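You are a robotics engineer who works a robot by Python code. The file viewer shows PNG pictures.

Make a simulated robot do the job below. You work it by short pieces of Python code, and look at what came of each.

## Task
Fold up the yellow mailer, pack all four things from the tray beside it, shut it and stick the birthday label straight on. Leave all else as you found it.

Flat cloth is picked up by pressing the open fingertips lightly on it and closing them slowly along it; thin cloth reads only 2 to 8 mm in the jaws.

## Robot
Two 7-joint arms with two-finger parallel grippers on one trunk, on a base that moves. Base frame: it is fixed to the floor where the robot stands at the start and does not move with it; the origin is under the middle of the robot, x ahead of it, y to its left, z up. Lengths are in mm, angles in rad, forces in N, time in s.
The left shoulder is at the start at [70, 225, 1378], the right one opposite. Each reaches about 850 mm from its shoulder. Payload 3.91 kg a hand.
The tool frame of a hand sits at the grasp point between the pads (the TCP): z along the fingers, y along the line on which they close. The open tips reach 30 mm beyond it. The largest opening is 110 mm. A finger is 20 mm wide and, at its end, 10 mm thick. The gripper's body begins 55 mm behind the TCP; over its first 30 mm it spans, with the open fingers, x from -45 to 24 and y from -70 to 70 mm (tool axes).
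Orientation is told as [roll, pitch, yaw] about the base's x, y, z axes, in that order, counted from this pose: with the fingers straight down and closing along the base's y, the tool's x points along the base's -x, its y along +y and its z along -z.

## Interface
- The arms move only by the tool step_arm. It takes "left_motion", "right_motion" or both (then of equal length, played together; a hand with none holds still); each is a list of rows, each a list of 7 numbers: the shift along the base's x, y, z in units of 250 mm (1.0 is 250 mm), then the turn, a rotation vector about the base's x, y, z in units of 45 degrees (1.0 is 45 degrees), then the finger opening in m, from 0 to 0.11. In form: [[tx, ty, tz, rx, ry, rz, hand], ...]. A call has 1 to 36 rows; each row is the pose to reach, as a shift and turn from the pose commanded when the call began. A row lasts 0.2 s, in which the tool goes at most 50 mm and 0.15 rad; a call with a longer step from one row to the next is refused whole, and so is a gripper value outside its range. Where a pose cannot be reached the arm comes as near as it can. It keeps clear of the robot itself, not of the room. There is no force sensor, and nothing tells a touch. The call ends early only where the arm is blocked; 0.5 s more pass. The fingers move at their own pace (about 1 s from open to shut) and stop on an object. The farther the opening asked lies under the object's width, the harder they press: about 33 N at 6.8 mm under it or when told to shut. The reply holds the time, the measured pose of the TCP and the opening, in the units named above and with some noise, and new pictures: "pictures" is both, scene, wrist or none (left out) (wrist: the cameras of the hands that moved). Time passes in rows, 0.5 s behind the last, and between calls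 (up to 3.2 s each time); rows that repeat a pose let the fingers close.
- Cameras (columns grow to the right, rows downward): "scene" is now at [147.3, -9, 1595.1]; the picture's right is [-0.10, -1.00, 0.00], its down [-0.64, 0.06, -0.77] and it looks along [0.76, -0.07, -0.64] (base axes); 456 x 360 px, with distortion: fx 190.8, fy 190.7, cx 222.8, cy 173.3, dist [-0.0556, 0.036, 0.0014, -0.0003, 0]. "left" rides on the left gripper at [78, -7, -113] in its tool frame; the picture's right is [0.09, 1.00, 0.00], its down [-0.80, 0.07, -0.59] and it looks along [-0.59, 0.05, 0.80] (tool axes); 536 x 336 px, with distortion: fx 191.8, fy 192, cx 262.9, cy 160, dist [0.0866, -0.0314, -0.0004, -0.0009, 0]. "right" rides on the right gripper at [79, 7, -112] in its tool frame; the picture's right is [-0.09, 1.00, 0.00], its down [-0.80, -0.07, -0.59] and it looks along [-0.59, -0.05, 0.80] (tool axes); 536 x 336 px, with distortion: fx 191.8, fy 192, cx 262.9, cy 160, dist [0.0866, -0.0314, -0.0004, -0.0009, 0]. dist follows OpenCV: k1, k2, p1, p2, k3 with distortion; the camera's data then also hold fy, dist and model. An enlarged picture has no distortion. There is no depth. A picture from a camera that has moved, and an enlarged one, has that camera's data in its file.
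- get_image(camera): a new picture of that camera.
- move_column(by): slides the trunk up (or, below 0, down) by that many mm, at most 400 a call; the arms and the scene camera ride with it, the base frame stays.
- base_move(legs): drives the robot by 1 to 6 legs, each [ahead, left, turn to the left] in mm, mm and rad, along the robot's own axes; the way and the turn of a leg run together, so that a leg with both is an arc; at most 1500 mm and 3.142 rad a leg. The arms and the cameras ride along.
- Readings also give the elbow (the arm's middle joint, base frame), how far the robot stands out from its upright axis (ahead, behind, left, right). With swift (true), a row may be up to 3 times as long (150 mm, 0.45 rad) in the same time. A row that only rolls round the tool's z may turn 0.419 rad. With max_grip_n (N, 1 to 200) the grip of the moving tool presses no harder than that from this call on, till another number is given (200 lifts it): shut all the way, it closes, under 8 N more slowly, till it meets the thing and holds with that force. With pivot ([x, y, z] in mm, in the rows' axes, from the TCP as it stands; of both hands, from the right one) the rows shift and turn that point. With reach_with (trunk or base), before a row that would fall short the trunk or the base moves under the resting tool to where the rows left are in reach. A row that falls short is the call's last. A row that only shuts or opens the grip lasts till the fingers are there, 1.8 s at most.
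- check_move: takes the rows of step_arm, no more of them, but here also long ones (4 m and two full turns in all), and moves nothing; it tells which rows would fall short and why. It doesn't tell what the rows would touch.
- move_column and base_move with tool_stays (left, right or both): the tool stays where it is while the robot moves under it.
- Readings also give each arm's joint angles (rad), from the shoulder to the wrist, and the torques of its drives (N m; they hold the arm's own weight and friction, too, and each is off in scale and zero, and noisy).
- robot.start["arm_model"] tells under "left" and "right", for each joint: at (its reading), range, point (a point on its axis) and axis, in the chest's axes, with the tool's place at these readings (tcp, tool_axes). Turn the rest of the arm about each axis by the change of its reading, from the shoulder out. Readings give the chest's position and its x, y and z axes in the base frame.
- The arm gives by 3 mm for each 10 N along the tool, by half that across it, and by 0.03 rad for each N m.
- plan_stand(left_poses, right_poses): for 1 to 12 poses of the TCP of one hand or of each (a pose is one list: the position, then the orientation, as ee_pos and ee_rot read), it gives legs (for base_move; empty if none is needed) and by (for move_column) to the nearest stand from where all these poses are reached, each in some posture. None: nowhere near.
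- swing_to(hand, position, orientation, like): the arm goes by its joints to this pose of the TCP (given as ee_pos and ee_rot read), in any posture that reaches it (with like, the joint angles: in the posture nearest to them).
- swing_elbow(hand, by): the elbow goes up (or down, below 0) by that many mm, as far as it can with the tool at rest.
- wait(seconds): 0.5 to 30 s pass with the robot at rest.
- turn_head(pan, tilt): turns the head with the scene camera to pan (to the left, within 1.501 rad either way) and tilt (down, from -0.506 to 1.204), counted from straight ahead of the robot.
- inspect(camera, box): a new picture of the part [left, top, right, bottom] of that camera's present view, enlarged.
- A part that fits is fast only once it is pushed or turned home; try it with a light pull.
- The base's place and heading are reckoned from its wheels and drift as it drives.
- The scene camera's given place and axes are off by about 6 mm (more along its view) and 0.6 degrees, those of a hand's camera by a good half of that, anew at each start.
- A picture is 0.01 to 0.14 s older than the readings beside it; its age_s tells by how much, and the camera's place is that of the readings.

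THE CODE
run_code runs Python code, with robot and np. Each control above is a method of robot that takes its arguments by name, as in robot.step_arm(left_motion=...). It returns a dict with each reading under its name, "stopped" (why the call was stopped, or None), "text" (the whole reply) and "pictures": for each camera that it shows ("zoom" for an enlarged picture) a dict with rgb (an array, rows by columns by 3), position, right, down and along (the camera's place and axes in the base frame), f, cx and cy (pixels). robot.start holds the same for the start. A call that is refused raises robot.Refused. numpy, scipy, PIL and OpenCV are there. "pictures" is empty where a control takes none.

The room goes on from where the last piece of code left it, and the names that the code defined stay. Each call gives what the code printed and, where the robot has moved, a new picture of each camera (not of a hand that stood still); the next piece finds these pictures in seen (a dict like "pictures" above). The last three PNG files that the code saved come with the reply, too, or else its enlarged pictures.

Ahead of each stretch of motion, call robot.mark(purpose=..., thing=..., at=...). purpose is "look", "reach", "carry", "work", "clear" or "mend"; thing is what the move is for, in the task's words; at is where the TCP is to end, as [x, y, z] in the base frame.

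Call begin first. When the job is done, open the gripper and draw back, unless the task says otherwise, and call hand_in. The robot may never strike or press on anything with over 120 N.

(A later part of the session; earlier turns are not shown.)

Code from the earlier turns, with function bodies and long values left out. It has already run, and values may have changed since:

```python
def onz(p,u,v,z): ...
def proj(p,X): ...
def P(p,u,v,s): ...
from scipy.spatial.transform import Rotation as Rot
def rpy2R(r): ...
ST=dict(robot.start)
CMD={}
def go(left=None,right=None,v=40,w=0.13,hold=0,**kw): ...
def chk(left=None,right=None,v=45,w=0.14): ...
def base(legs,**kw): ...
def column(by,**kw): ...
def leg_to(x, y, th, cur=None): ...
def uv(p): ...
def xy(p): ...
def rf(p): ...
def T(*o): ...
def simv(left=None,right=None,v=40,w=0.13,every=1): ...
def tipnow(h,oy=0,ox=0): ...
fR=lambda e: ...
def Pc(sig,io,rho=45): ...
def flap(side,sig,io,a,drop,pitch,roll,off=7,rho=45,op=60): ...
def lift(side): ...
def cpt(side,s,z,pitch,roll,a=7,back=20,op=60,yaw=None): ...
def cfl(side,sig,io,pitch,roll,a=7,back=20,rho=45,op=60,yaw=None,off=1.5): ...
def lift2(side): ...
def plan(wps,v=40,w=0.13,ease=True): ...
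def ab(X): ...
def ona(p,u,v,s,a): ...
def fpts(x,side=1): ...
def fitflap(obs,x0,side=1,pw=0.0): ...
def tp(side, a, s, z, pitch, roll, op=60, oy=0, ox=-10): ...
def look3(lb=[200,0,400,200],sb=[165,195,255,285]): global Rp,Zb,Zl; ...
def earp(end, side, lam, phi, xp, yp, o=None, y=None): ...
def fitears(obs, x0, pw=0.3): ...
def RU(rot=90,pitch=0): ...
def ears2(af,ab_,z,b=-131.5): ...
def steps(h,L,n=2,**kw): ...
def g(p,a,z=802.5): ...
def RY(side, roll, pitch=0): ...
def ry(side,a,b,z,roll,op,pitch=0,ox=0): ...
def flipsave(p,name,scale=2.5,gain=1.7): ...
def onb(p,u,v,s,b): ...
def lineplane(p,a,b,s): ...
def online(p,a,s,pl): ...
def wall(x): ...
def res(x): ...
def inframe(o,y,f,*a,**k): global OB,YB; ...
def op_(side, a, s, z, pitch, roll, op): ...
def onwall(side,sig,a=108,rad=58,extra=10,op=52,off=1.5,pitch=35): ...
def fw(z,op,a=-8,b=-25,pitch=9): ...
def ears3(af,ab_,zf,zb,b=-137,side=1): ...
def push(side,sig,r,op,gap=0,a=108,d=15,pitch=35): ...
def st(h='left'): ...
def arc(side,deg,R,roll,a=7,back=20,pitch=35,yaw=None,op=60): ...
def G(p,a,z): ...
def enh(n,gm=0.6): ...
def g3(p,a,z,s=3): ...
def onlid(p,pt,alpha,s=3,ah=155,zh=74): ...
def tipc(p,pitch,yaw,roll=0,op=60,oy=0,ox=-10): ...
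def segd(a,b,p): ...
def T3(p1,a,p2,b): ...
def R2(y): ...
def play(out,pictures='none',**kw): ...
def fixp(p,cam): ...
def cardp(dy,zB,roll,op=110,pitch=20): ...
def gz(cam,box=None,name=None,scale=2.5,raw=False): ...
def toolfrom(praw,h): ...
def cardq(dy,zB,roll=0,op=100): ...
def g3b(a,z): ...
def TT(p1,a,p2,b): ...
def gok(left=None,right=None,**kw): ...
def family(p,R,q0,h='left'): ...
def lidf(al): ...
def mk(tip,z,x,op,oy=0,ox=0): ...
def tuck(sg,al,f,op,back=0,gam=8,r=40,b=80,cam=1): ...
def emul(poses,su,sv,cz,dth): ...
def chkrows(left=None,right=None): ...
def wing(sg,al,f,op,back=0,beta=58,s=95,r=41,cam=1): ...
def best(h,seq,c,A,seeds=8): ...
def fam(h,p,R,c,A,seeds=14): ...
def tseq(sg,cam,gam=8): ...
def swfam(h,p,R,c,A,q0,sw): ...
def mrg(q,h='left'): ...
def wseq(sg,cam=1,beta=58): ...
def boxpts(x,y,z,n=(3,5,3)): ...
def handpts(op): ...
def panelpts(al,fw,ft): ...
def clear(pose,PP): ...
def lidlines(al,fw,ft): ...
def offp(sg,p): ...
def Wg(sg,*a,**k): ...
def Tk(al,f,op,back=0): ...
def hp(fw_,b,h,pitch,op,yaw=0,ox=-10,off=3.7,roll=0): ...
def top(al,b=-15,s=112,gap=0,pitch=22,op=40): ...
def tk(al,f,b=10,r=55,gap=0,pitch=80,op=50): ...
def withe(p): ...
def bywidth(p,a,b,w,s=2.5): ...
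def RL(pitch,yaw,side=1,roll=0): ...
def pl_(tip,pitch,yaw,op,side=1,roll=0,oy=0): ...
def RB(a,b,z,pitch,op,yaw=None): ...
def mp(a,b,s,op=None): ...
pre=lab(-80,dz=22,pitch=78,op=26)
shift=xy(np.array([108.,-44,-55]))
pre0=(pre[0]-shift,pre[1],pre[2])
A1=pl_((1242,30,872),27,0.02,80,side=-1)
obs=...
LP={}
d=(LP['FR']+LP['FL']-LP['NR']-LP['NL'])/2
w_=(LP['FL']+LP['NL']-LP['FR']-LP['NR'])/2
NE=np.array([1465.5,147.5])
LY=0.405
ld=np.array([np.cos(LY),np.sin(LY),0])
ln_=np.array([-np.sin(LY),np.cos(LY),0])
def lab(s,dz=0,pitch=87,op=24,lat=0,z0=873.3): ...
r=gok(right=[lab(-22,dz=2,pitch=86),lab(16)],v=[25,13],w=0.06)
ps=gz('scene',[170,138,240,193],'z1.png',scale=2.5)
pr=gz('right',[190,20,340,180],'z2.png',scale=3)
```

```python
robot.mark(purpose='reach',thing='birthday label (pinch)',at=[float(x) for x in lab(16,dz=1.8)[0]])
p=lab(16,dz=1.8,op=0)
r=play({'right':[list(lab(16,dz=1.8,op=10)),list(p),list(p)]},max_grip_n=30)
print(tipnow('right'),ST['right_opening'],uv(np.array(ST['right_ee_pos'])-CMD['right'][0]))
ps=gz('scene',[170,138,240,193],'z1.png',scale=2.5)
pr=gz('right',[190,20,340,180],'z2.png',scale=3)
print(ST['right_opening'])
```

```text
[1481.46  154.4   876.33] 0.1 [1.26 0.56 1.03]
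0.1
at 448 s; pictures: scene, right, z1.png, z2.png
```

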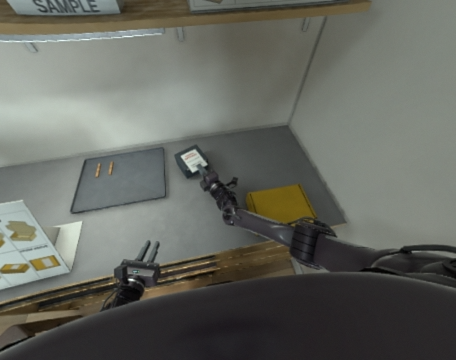

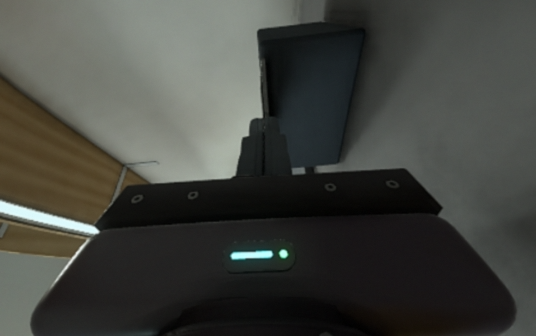

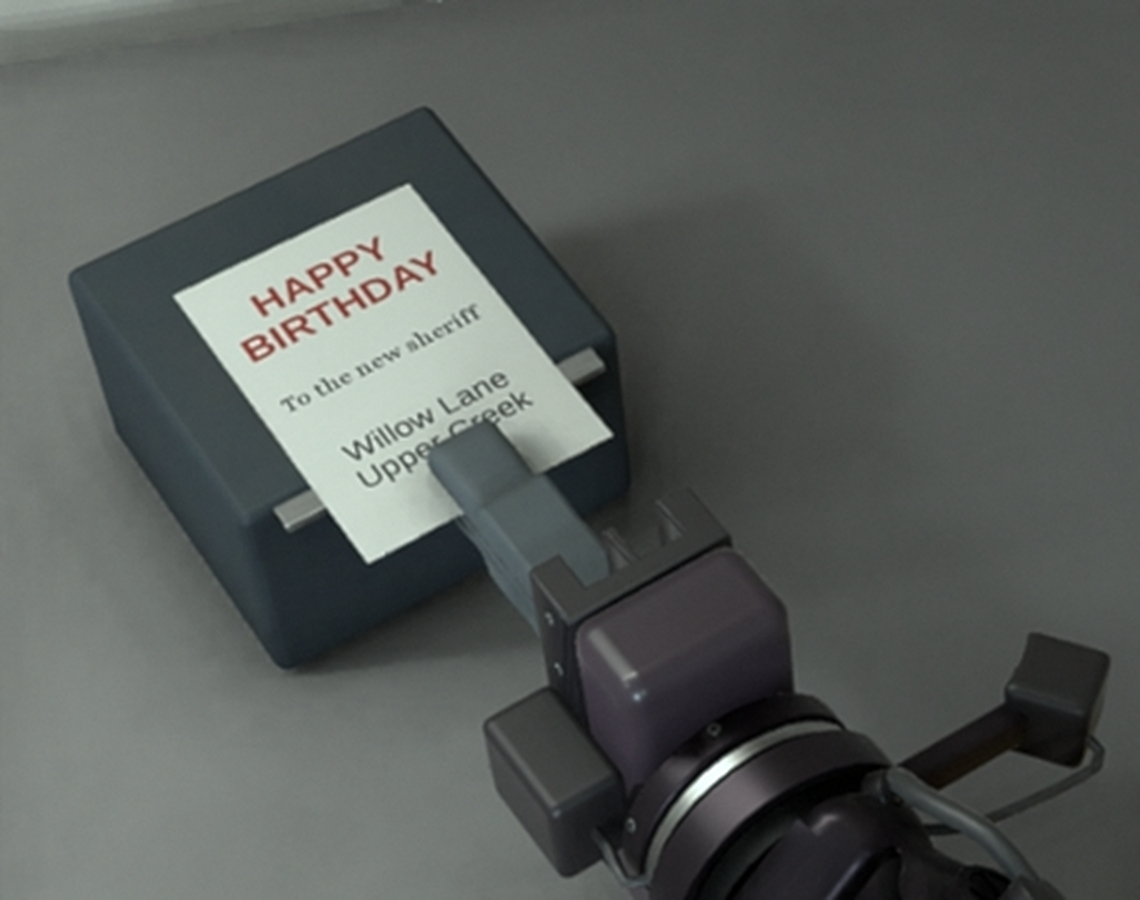

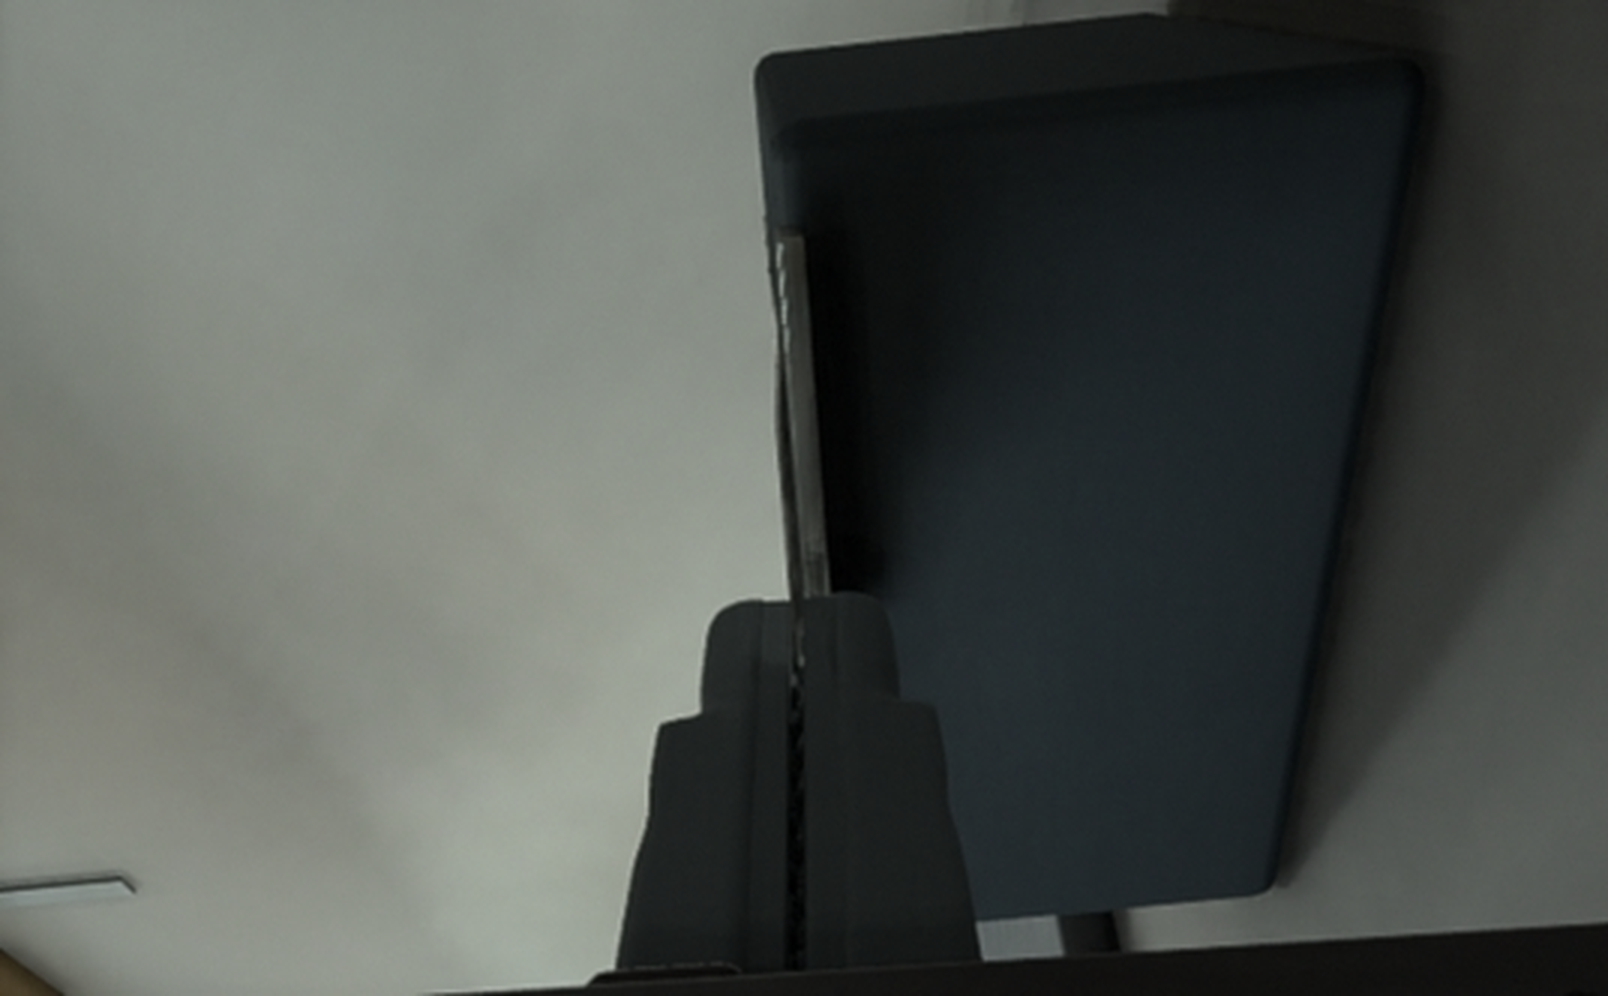

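```python
robot.mark(purpose='work',thing='birthday label (peel off the dispenser)',at=[float(x) for x in lab(16,dz=22)[0]])
r=go(right=[lab(16,dz=22,op=0)],v=5)
print(tipnow('right'),ST['right_opening'],uv(np.array(ST['right_ee_pos'])-CMD['right'][0]),ST['right_joint torques'])
ps=gz('scene',[170,138,240,193],'z1.png',scale=2.5)
pr=gz('right',[190,20,340,180],'z2.png',scale=3)
```

```text
[1480.18  154.15  896.02] 0.0 [-0.02  0.34  0.73] [15.45, -1.25, 2.6, 6.18, 1.37, 0.88, -0.09]
at 450 s; pictures: scene, right, z1.png, z2.png
```

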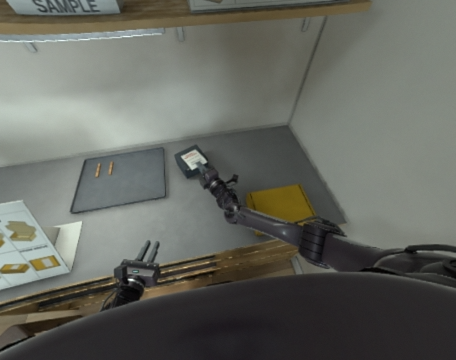

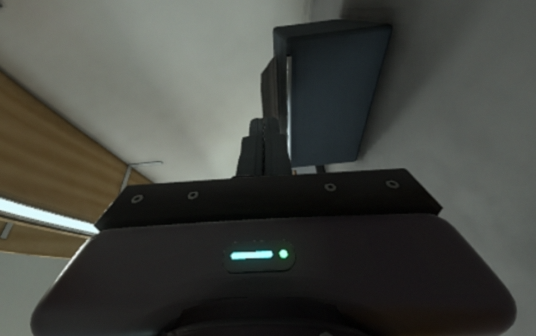

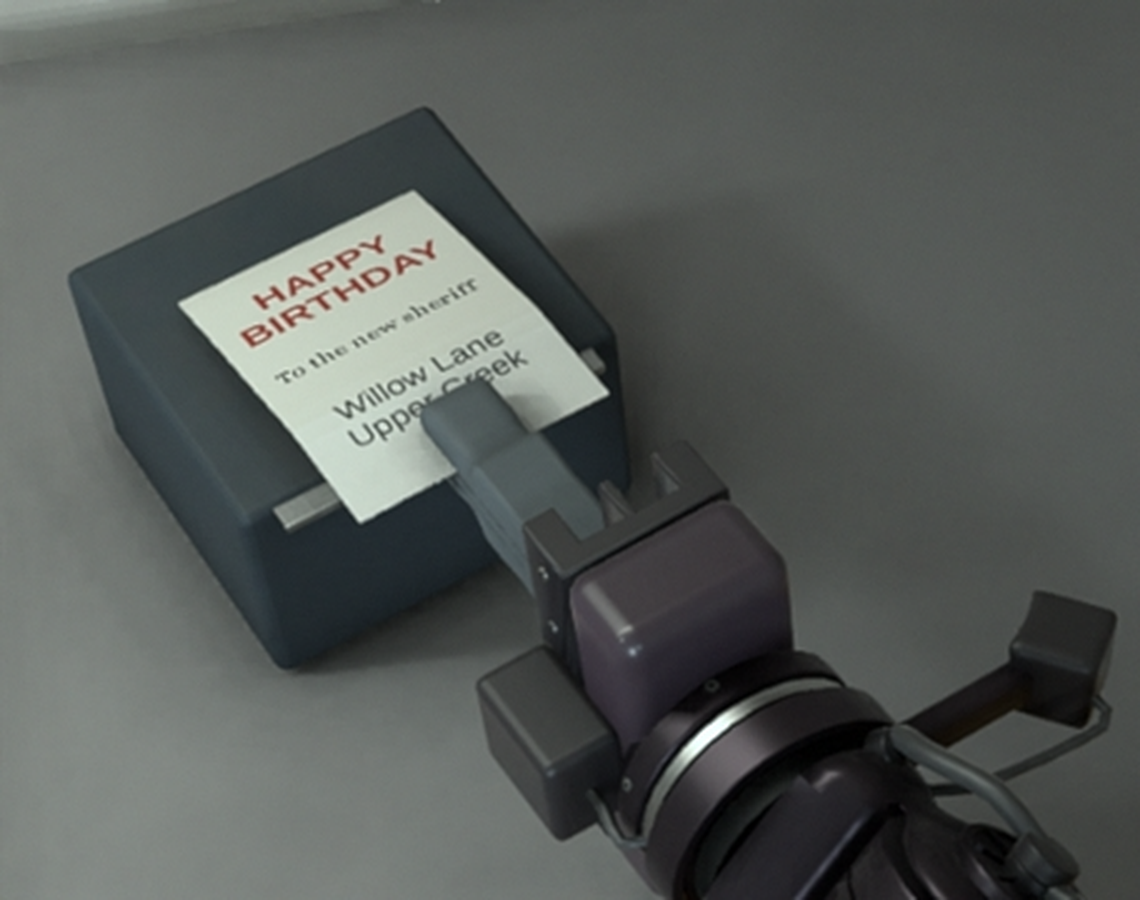

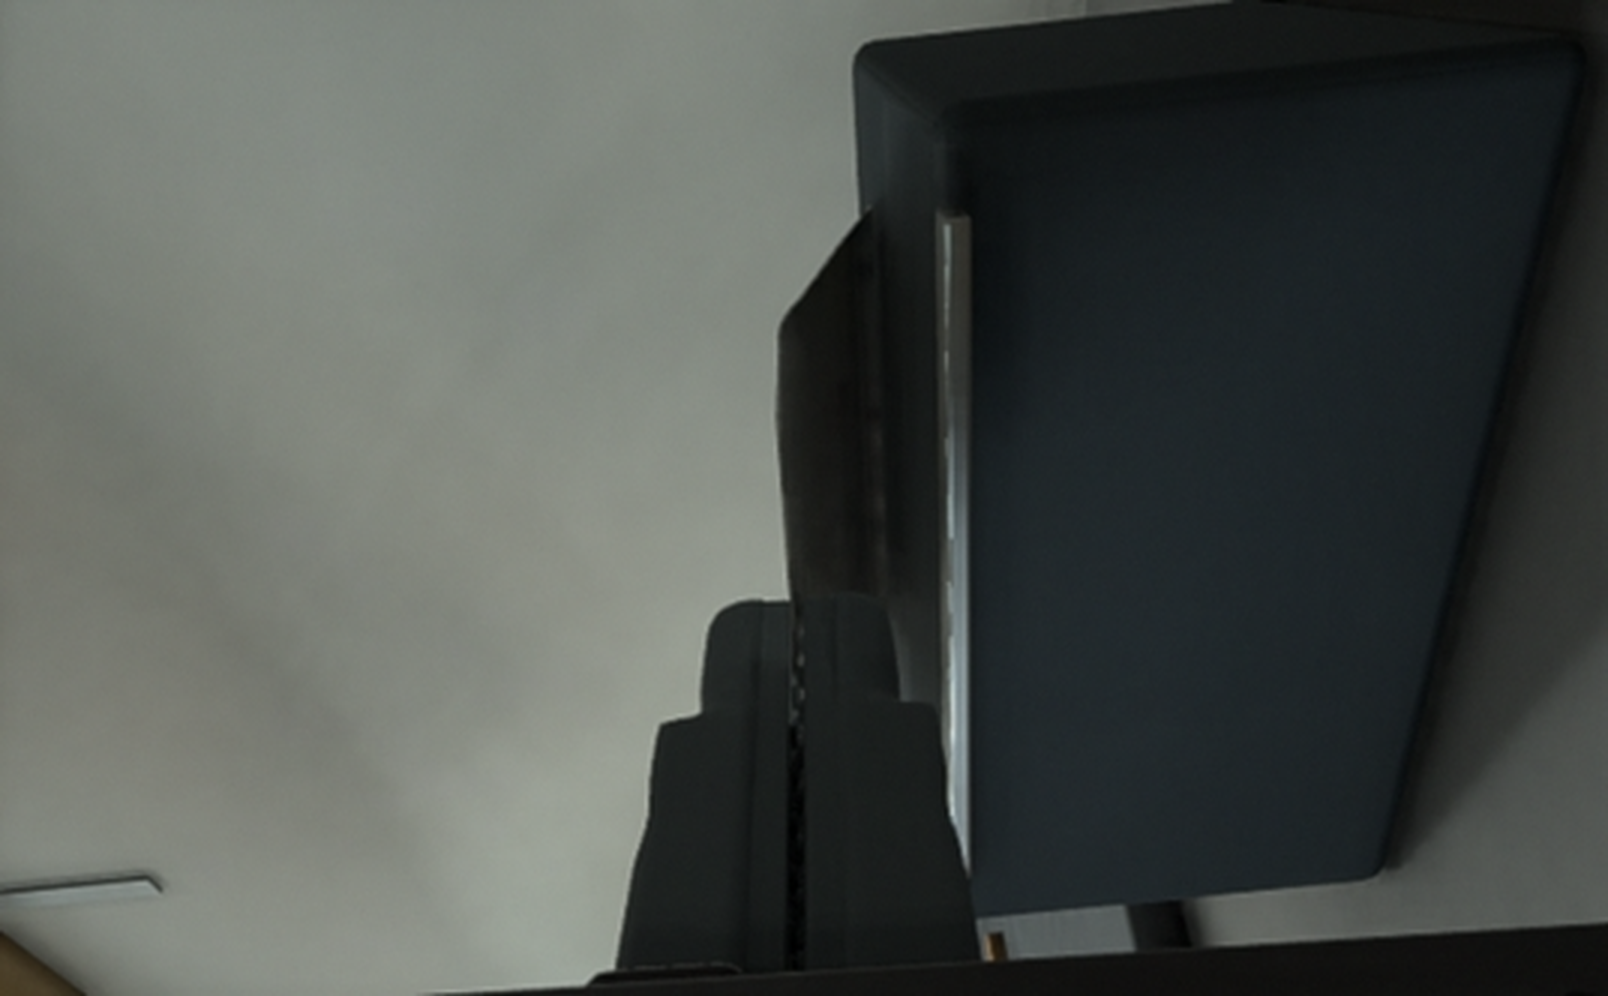

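```python
C1=lab(8,dz=70,op=0); C2=pl_((1420,95,975),87,0.3,0,side=-1)
robot.mark(purpose='carry',thing='birthday label',at=[float(x) for x in pl_((1195,-158,900),80,0,0,-1)[0]])
r=gok(right=[C1,C2],v=[16,26])
print(tipnow('right'),ST['right_opening'],ST['right_joint angles'],uv(ST['right_elbow']))
ps=gz('scene',[170,130,250,193],'z1.png',scale=2.5)
pr=gz('right',[190,20,400,200],'z2.png',scale=3)
pl=gz('left',[300,0,536,148],'z3.png',scale=2.5)
```

```text
8 rows: every row is in reach
[1422.41   96.22  976.18] 0.0 [0.333, 0.515, -1.175, 1.527, 0.681, -0.11, -0.942] [ 978.07 -204.14 1096.6 ]
at 452 s; pictures: scene, right, z1.png, z2.png, z3.png
```

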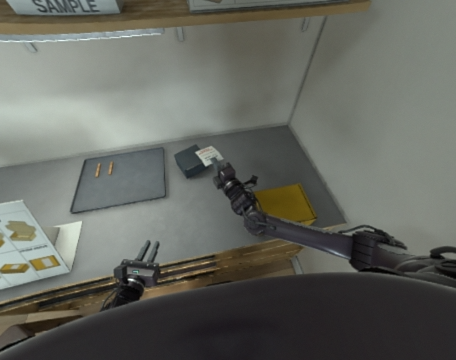

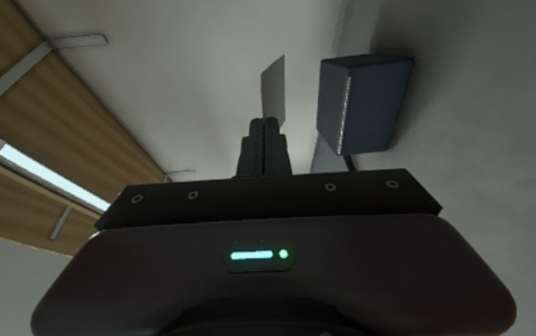

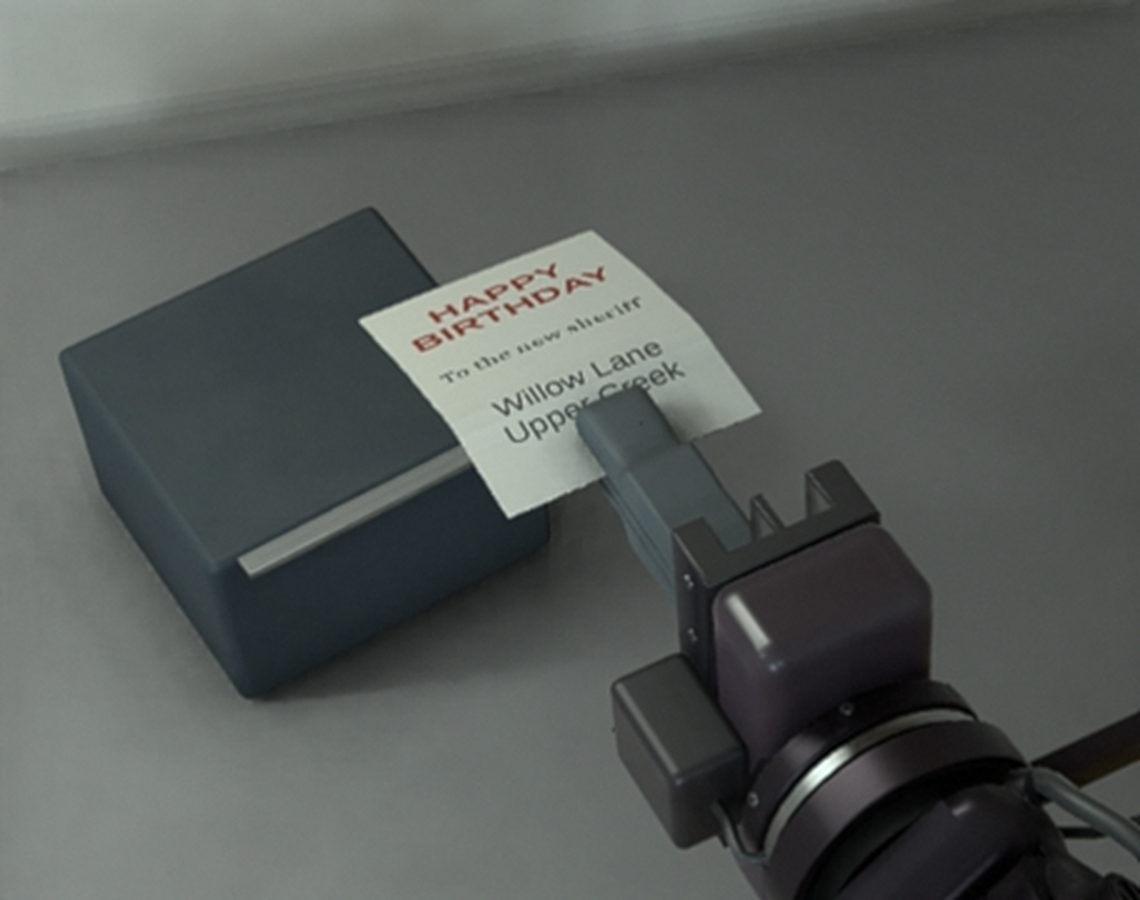

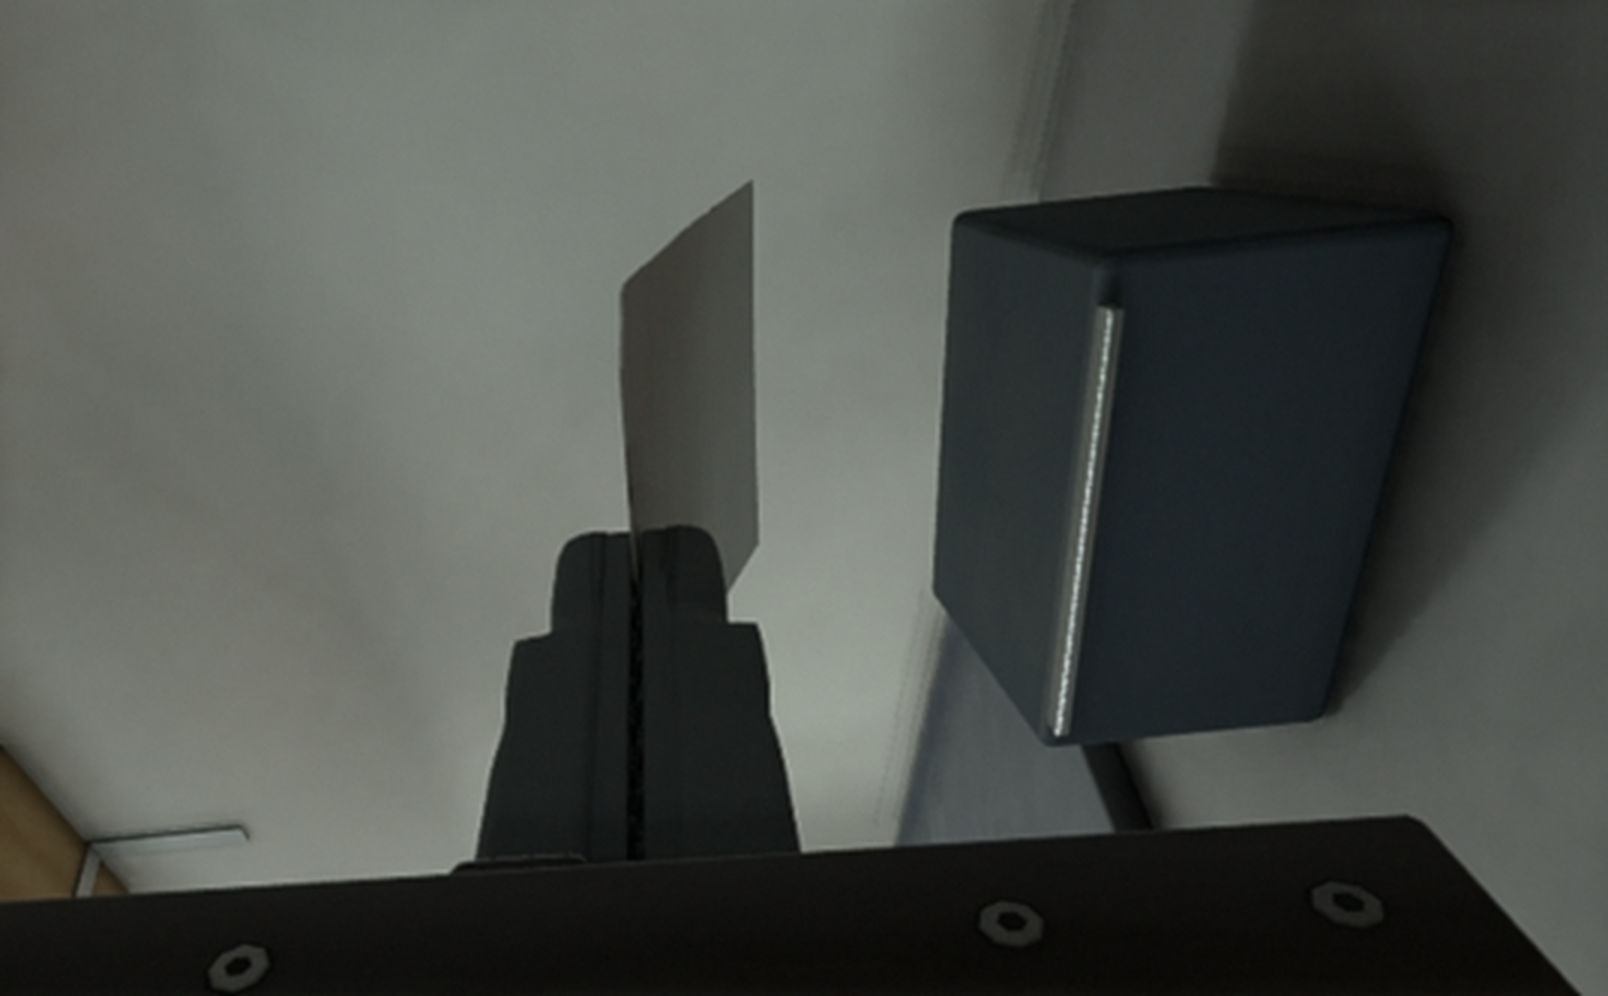

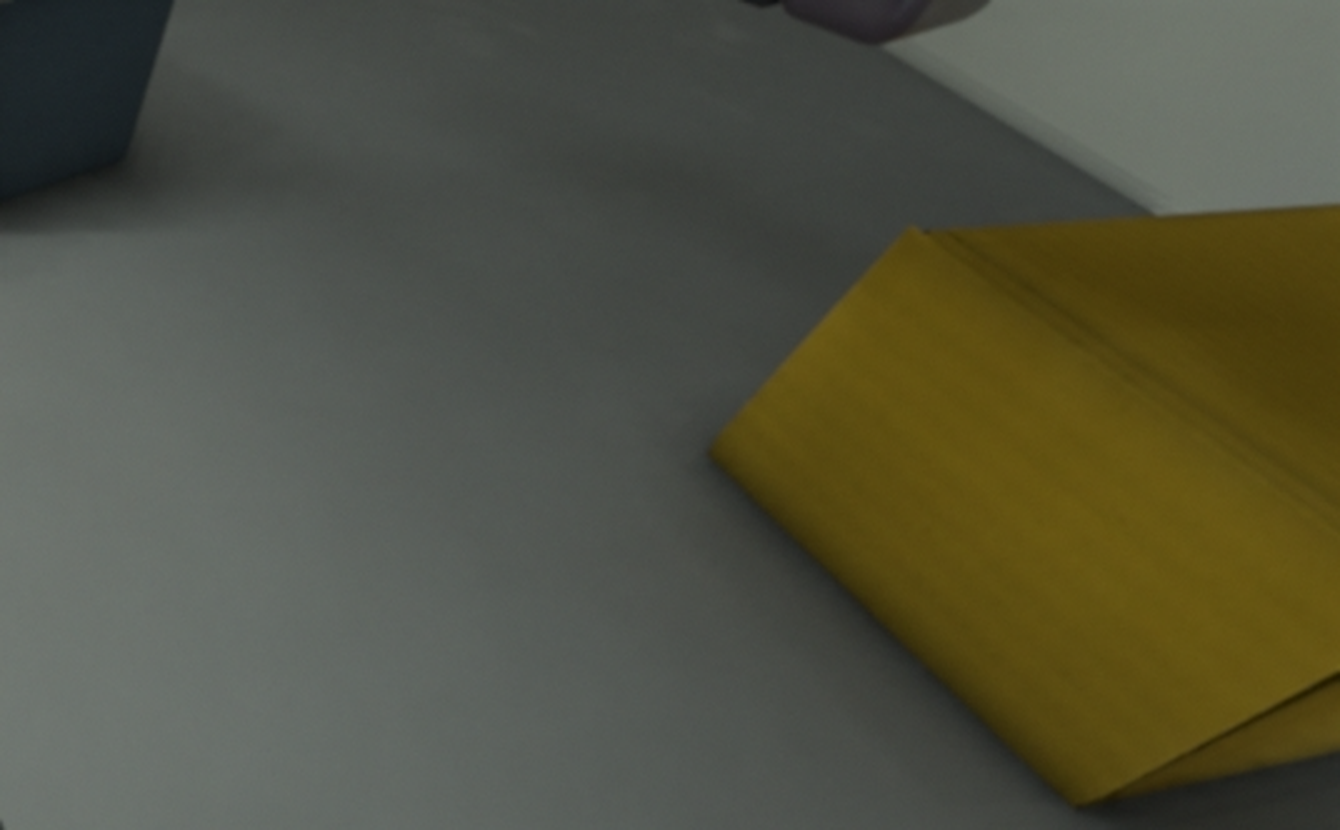

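```python
Rt=rpy2R(ST['right_ee_rot']); Pt=np.array(ST['right_ee_pos'])
for k,a,b in [('FR',(592,230),(753,180)),('FL',(358,320),(759,543)),('kinkR',(698,320),(622,291))]:
    X,e=T(P(ps,*a,2.5),P(pr,*b,3)); print(k,X,e,'tool',(Rt.T@(xy(X)-Pt)).round(1))
# near corners on the pad plane
def onplane(p,a,s,P0,n):
    X0=onz(*P(p,*a,s),900.); c=np.array(p['position']); d=X0-c; t=((P0-c)@n)/(d@n); return c+t*d
for k,a in [('NR',(762,411)),('NL',(510,518)),('kinkR',(698,320)),('kinkL',(446,425))]:
    X=onplane(ps,a,2.5,Pt,Rt[:,1]); print(k,'tool',(Rt.T@(X-Pt)).round(1))
pb=gz('scene',[238,172,326,242],'z1.png',scale=2.5)
```

```text
FR [1522.84   84.99  944.93] [2.4, 2.4] tool [ 40.6  26.5 124. ]
FL [1499.06  158.19  945.45] [2.3, 2.3] tool [-36.3  26.  123.1]
kinkR [1454.08   64.78  974.53] [3.1, 3.1] tool [39.4  0.6 50.9]
NR tool [41.7  0.  13. ]
NL tool [-34.8   0.   12.2]
kinkR tool [42.5  0.  52.3]
kinkL tool [-36.  -0.  51.]
at 452 s; pictures: z1.png
```

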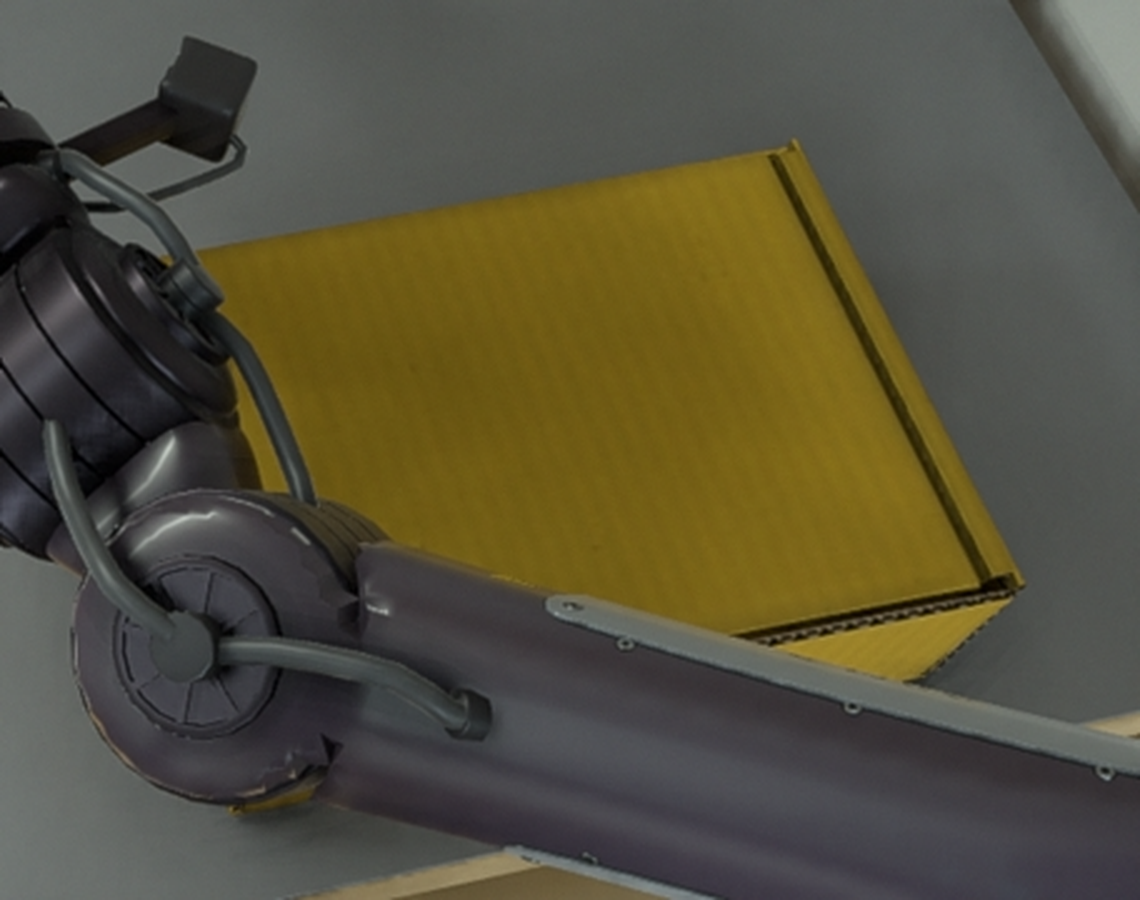

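```python
BRc=g(pb,(797,139),875); FRc=g(pb,(1026,586),875)
print(BRc,FRc,np.arctan2(*(BRc-FRc)[[1,0]]),np.linalg.norm(BRc-FRc))
a1=g(pb,(205,250),875);a2=g(pb,(768,150),875); print(a1,a2,np.arctan2(-(a1-a2)[0],(a1-a2)[1]))
a1=g(pb,(770,157),874);a2=g(pb,(980,580),874); print('lid right edge',a1,a2,np.arctan2(*(a1-a2)[[1,0]]))
print('bottom FL',g(pb,(232,813),801))
print('left cam: BL top',g(pl,(915,227),875),'BL bottom',g(pl,(710,455),801),'FL bottom',g(pl,(1078,805),801))
print('tri FL bottom',T(P(pb,232,813,2.5),P(pl,1078,805,2.5)))
```

```text
[1311.72 -256.78  875.  ] [1153.88 -256.87  875.  ] 0.0005553325720071776 157.83952125903727
[1308.37  -53.22  875.  ] [1309.52 -245.61  875.  ] 0.0059967857040737725
lid right edge [1307.38 -245.7   874.  ] [1158.47 -245.11  874.  ] -0.0040060030553179865
bottom FL [1154.69  -26.82  801.  ]
left cam: BL top [1303.33   -9.79  875.  ] BL bottom [1304.    -12.81  801.  ] FL bottom [1155.38  -12.6   801.  ]
tri FL bottom (array([1157.67,  -28.83,  792.33]), [0.6, 0.6])
at 452 s; pictures: none, as the robot has not moved
```

```python
LYB=0.001; LV=-163.5+2.5; UF=1290.5
def hov(du,dz,pitch=87,op=0,dv=0,yaw=None): return pl_((UF-du,LV+dv,875+dz),pitch,LYB if yaw is None else yaw,op,side=-1)
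H1=hov(92.1,31+15)
Hm=pl_((1300,-70,960),87,0.12,0,side=-1)
def dab(u,v,z,pitch=35,yaw=-1.0,op=0): return tipc((u,v,z),pitch,yaw,op=op)
LWt=dab(1285,-25,945)
Lm=mp(CMD['left'],LWt,0.4); Lm=(Lm[0]+np.array([0,25,15]),Lm[1],0.01)
_=simv(right=[Hm,H1,hov(96.8,13,78)],left=[Lm,LWt,dab(1271,-163,876)],every=3,v=35)
r=chk(right=[Hm,H1,hov(96.8,13,78)],left=[Lm,LWt,dab(1271,-163,876)])
```

```text
l 0 [1160.8   332.58  899.96] [-0.16, 1.04, -1.27, 1.98, 0.9, -0.16, -2.54] 0.0 0.000 elb [ 889.7   634.56 1183.67] w [997.35 390.41 977.62]
l 3 [1185.1   270.91  924.14] [-0.03, 1.02, -1.24, 2.1, 0.66, -0.4, -2.62] 0.0 0.000 elb [ 912.51  628.81 1175.44] w [1038.75  343.67 1021.  ]
l 6 [1211.15  198.9   944.64] [0.15, 0.88, -1.19, 2.12, 0.3, -0.67, -2.57] 0.0 0.000 elb [ 947.72  601.24 1147.32] w [1086.36  283.03 1060.59]
l 9 [1240.71  106.19  957.79] [0.31, 0.56, -1.06, 1.97, -0.24, -0.88, -2.39] 0.0 0.000 elb [ 996.14  524.78 1102.1 ] w [1142.63  197.37 1092.55]
l 12 [1270.28   13.49  970.93] [0.44, 0.15, -0.9, 1.64, -0.72, -0.98, -2.3] 0.0 0.000 elb [1039.74  409.03 1084.86] w [1201.4   106.02 1121.89]
l 15 [1274.53  -72.61  947.71] [0.56, -0.08, -1.02, 1.29, -0.62, -0.93, -2.37] 0.0 0.000 elb [1066.96  335.27 1104.72] w [1215.75   19.09 1103.38]
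l 18 [1266.13 -155.41  906.31] [0.65, -0.36, -1.16, 0.84, -0.39, -0.76, -2.45] 0.0 0.000 elb [1068.8   255.56 1136.99] w [1207.35  -63.71 1061.98]
r 0 [1371.19   59.52  974.07] [0.29, 0.58, -1.17, 1.58, 0.72, -0.1, -0.93] 0.0 0.000 elb [ 956.8  -218.36 1102.78] w [1188.36    8.92  984.13]
r 3 [1310.63  -20.34  966.57] [0.12, 0.79, -1.16, 1.73, 0.88, -0.07, -0.9] 0.0 0.000 elb [ 908.88 -266.6  1128.72] w [1123.99  -54.3   976.64]
r 6 [1257.53  -84.52  956.7 ] [-0.02, 0.93, -1.16, 1.78, 1.03, -0.01, -0.83] 0.0 0.000 elb [ 876.45 -294.75 1156.13] w [1068.87 -104.42  966.76]
r 9 [1219.35 -117.31  942.07] [-0.11, 0.97, -1.17, 1.76, 1.14, 0.04, -0.78] 0.0 0.000 elb [ 858.92 -301.79 1166.08] w [1029.99 -128.77  952.14]
r 12 [1181.17 -150.1   927.45] [-0.2, 0.99, -1.17, 1.71, 1.25, 0.09, -0.71] 0.0 0.000 elb [ 843.54 -305.39 1173.4 ] w [ 991.48 -153.09  937.52]
r 15 [1166.81 -161.03  911.24] [-0.23, 1.01, -1.18, 1.7, 1.24, 0.06, -0.68] 0.0 0.000 elb [ 839.44 -308.45 1178.57] w [ 978.1 -161.2  933.2]
r 18 [1164.36 -161.03  894.24] [-0.23, 1.03, -1.18, 1.71, 1.17, -0.01, -0.68] 0.0 0.000 elb [ 841.05 -312.07 1183.41] w [ 978.56 -161.19  933.87]
15 rows: left hand would fall short: row 15 (row 15: the arm would meet the robot's body; short by 20.0 mm and 0.0 rad; the last pose is in reach with the trunk moved by -50.0 mm; with reach_with the robot looks for a place from which the rows are in reach)
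at 452 s; pictures: scene
```

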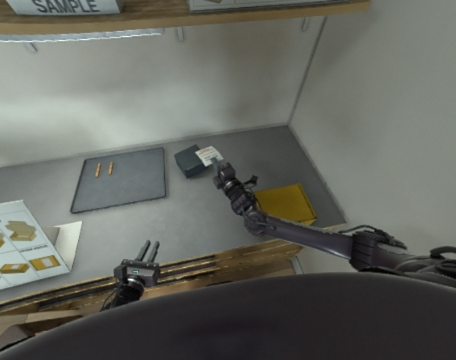

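```python
for pitch,yaw in [(48,-1.15),(55,-1.2),(55,-1.4),(60,-1.3)]:
    LWt=dab(1285,-40,930,pitch,yaw); Lm=mp(CMD['left'],LWt,0.4); Lm=(Lm[0]+np.array([0,25,15]),Lm[1],0.01)
    Ls=[Lm,LWt,dab(1271,-163,890,pitch,yaw),dab(1271,-163,868,pitch,yaw),dab(1233,-163,868,pitch,yaw),dab(1194,-163,868,pitch,yaw),dab(1194,-180,868,pitch,yaw)]
    print(pitch,yaw); r=chk(right=[Hm,H1,hov(96.8,13,78)],left=Ls)
```

```text
48 -1.15
18 rows: every row is in reach
55 -1.2
18 rows: every row is in reach
55 -1.4
18 rows: every row is in reach
60 -1.3
18 rows: every row is in reach
at 452 s; pictures: scene
```

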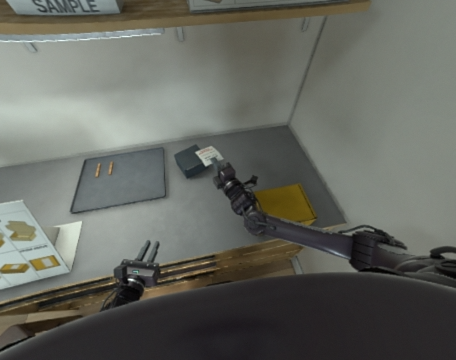

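```python
PD,YD=48,-1.15
LWt=dab(1282,-55,925,PD,YD); Lm=mp(CMD['left'],LWt,0.45); Lm=(Lm[0]+np.array([0,25,20]),Lm[1],0.0)
Hm=pl_((1275,-95,955),87,0.09,0,side=-1)
robot.mark(purpose='carry',thing='birthday label (to the lid)',at=[float(x) for x in H1[0]])
r=gok(right=[Hm],left=[Lm],v=36,w=0.12)
e=uv(ST['right_elbow']); print(e,ST['right_joint angles'])
if r is not None and not r['stopped'] and e[1]>-315:
    r=gok(right=[H1],left=[LWt],v=30,w=0.12)
    print(uv(ST['right_elbow']),ST['right_joint angles'])
print(tipnow('right'),tipnow('left',0,-10),uv(Rot.from_matrix(rpy2R(ST['right_ee_rot'])@CMD['right'][1].T).as_rotvec())*1000)
ps=gz('scene',[238,172,326,242],'z1.png',scale=2.5)
pr=gz('right',[190,20,400,200],'z2.png',scale=3)
pl=gz('left',[150,0,420,170],'z3.png',scale=2.5)
```

```text
7 rows: every row is in reach
[ 873.16 -299.63 1161.6 ] [-0.066, 0.958, -1.152, 1.806, 1.075, 0.007, -0.834]
9 rows: every row is in reach
[ 834.08 -304.86 1174.4 ] [-0.29, 0.983, -1.108, 1.7, 1.267, 0.133, -0.707]
[1197.03 -159.15  920.04] [1283.43  -56.19  925.01] [-1.99 -3.57  1.21]
at 457 s; pictures: scene, right, left, z1.png, z2.png, z3.png
```

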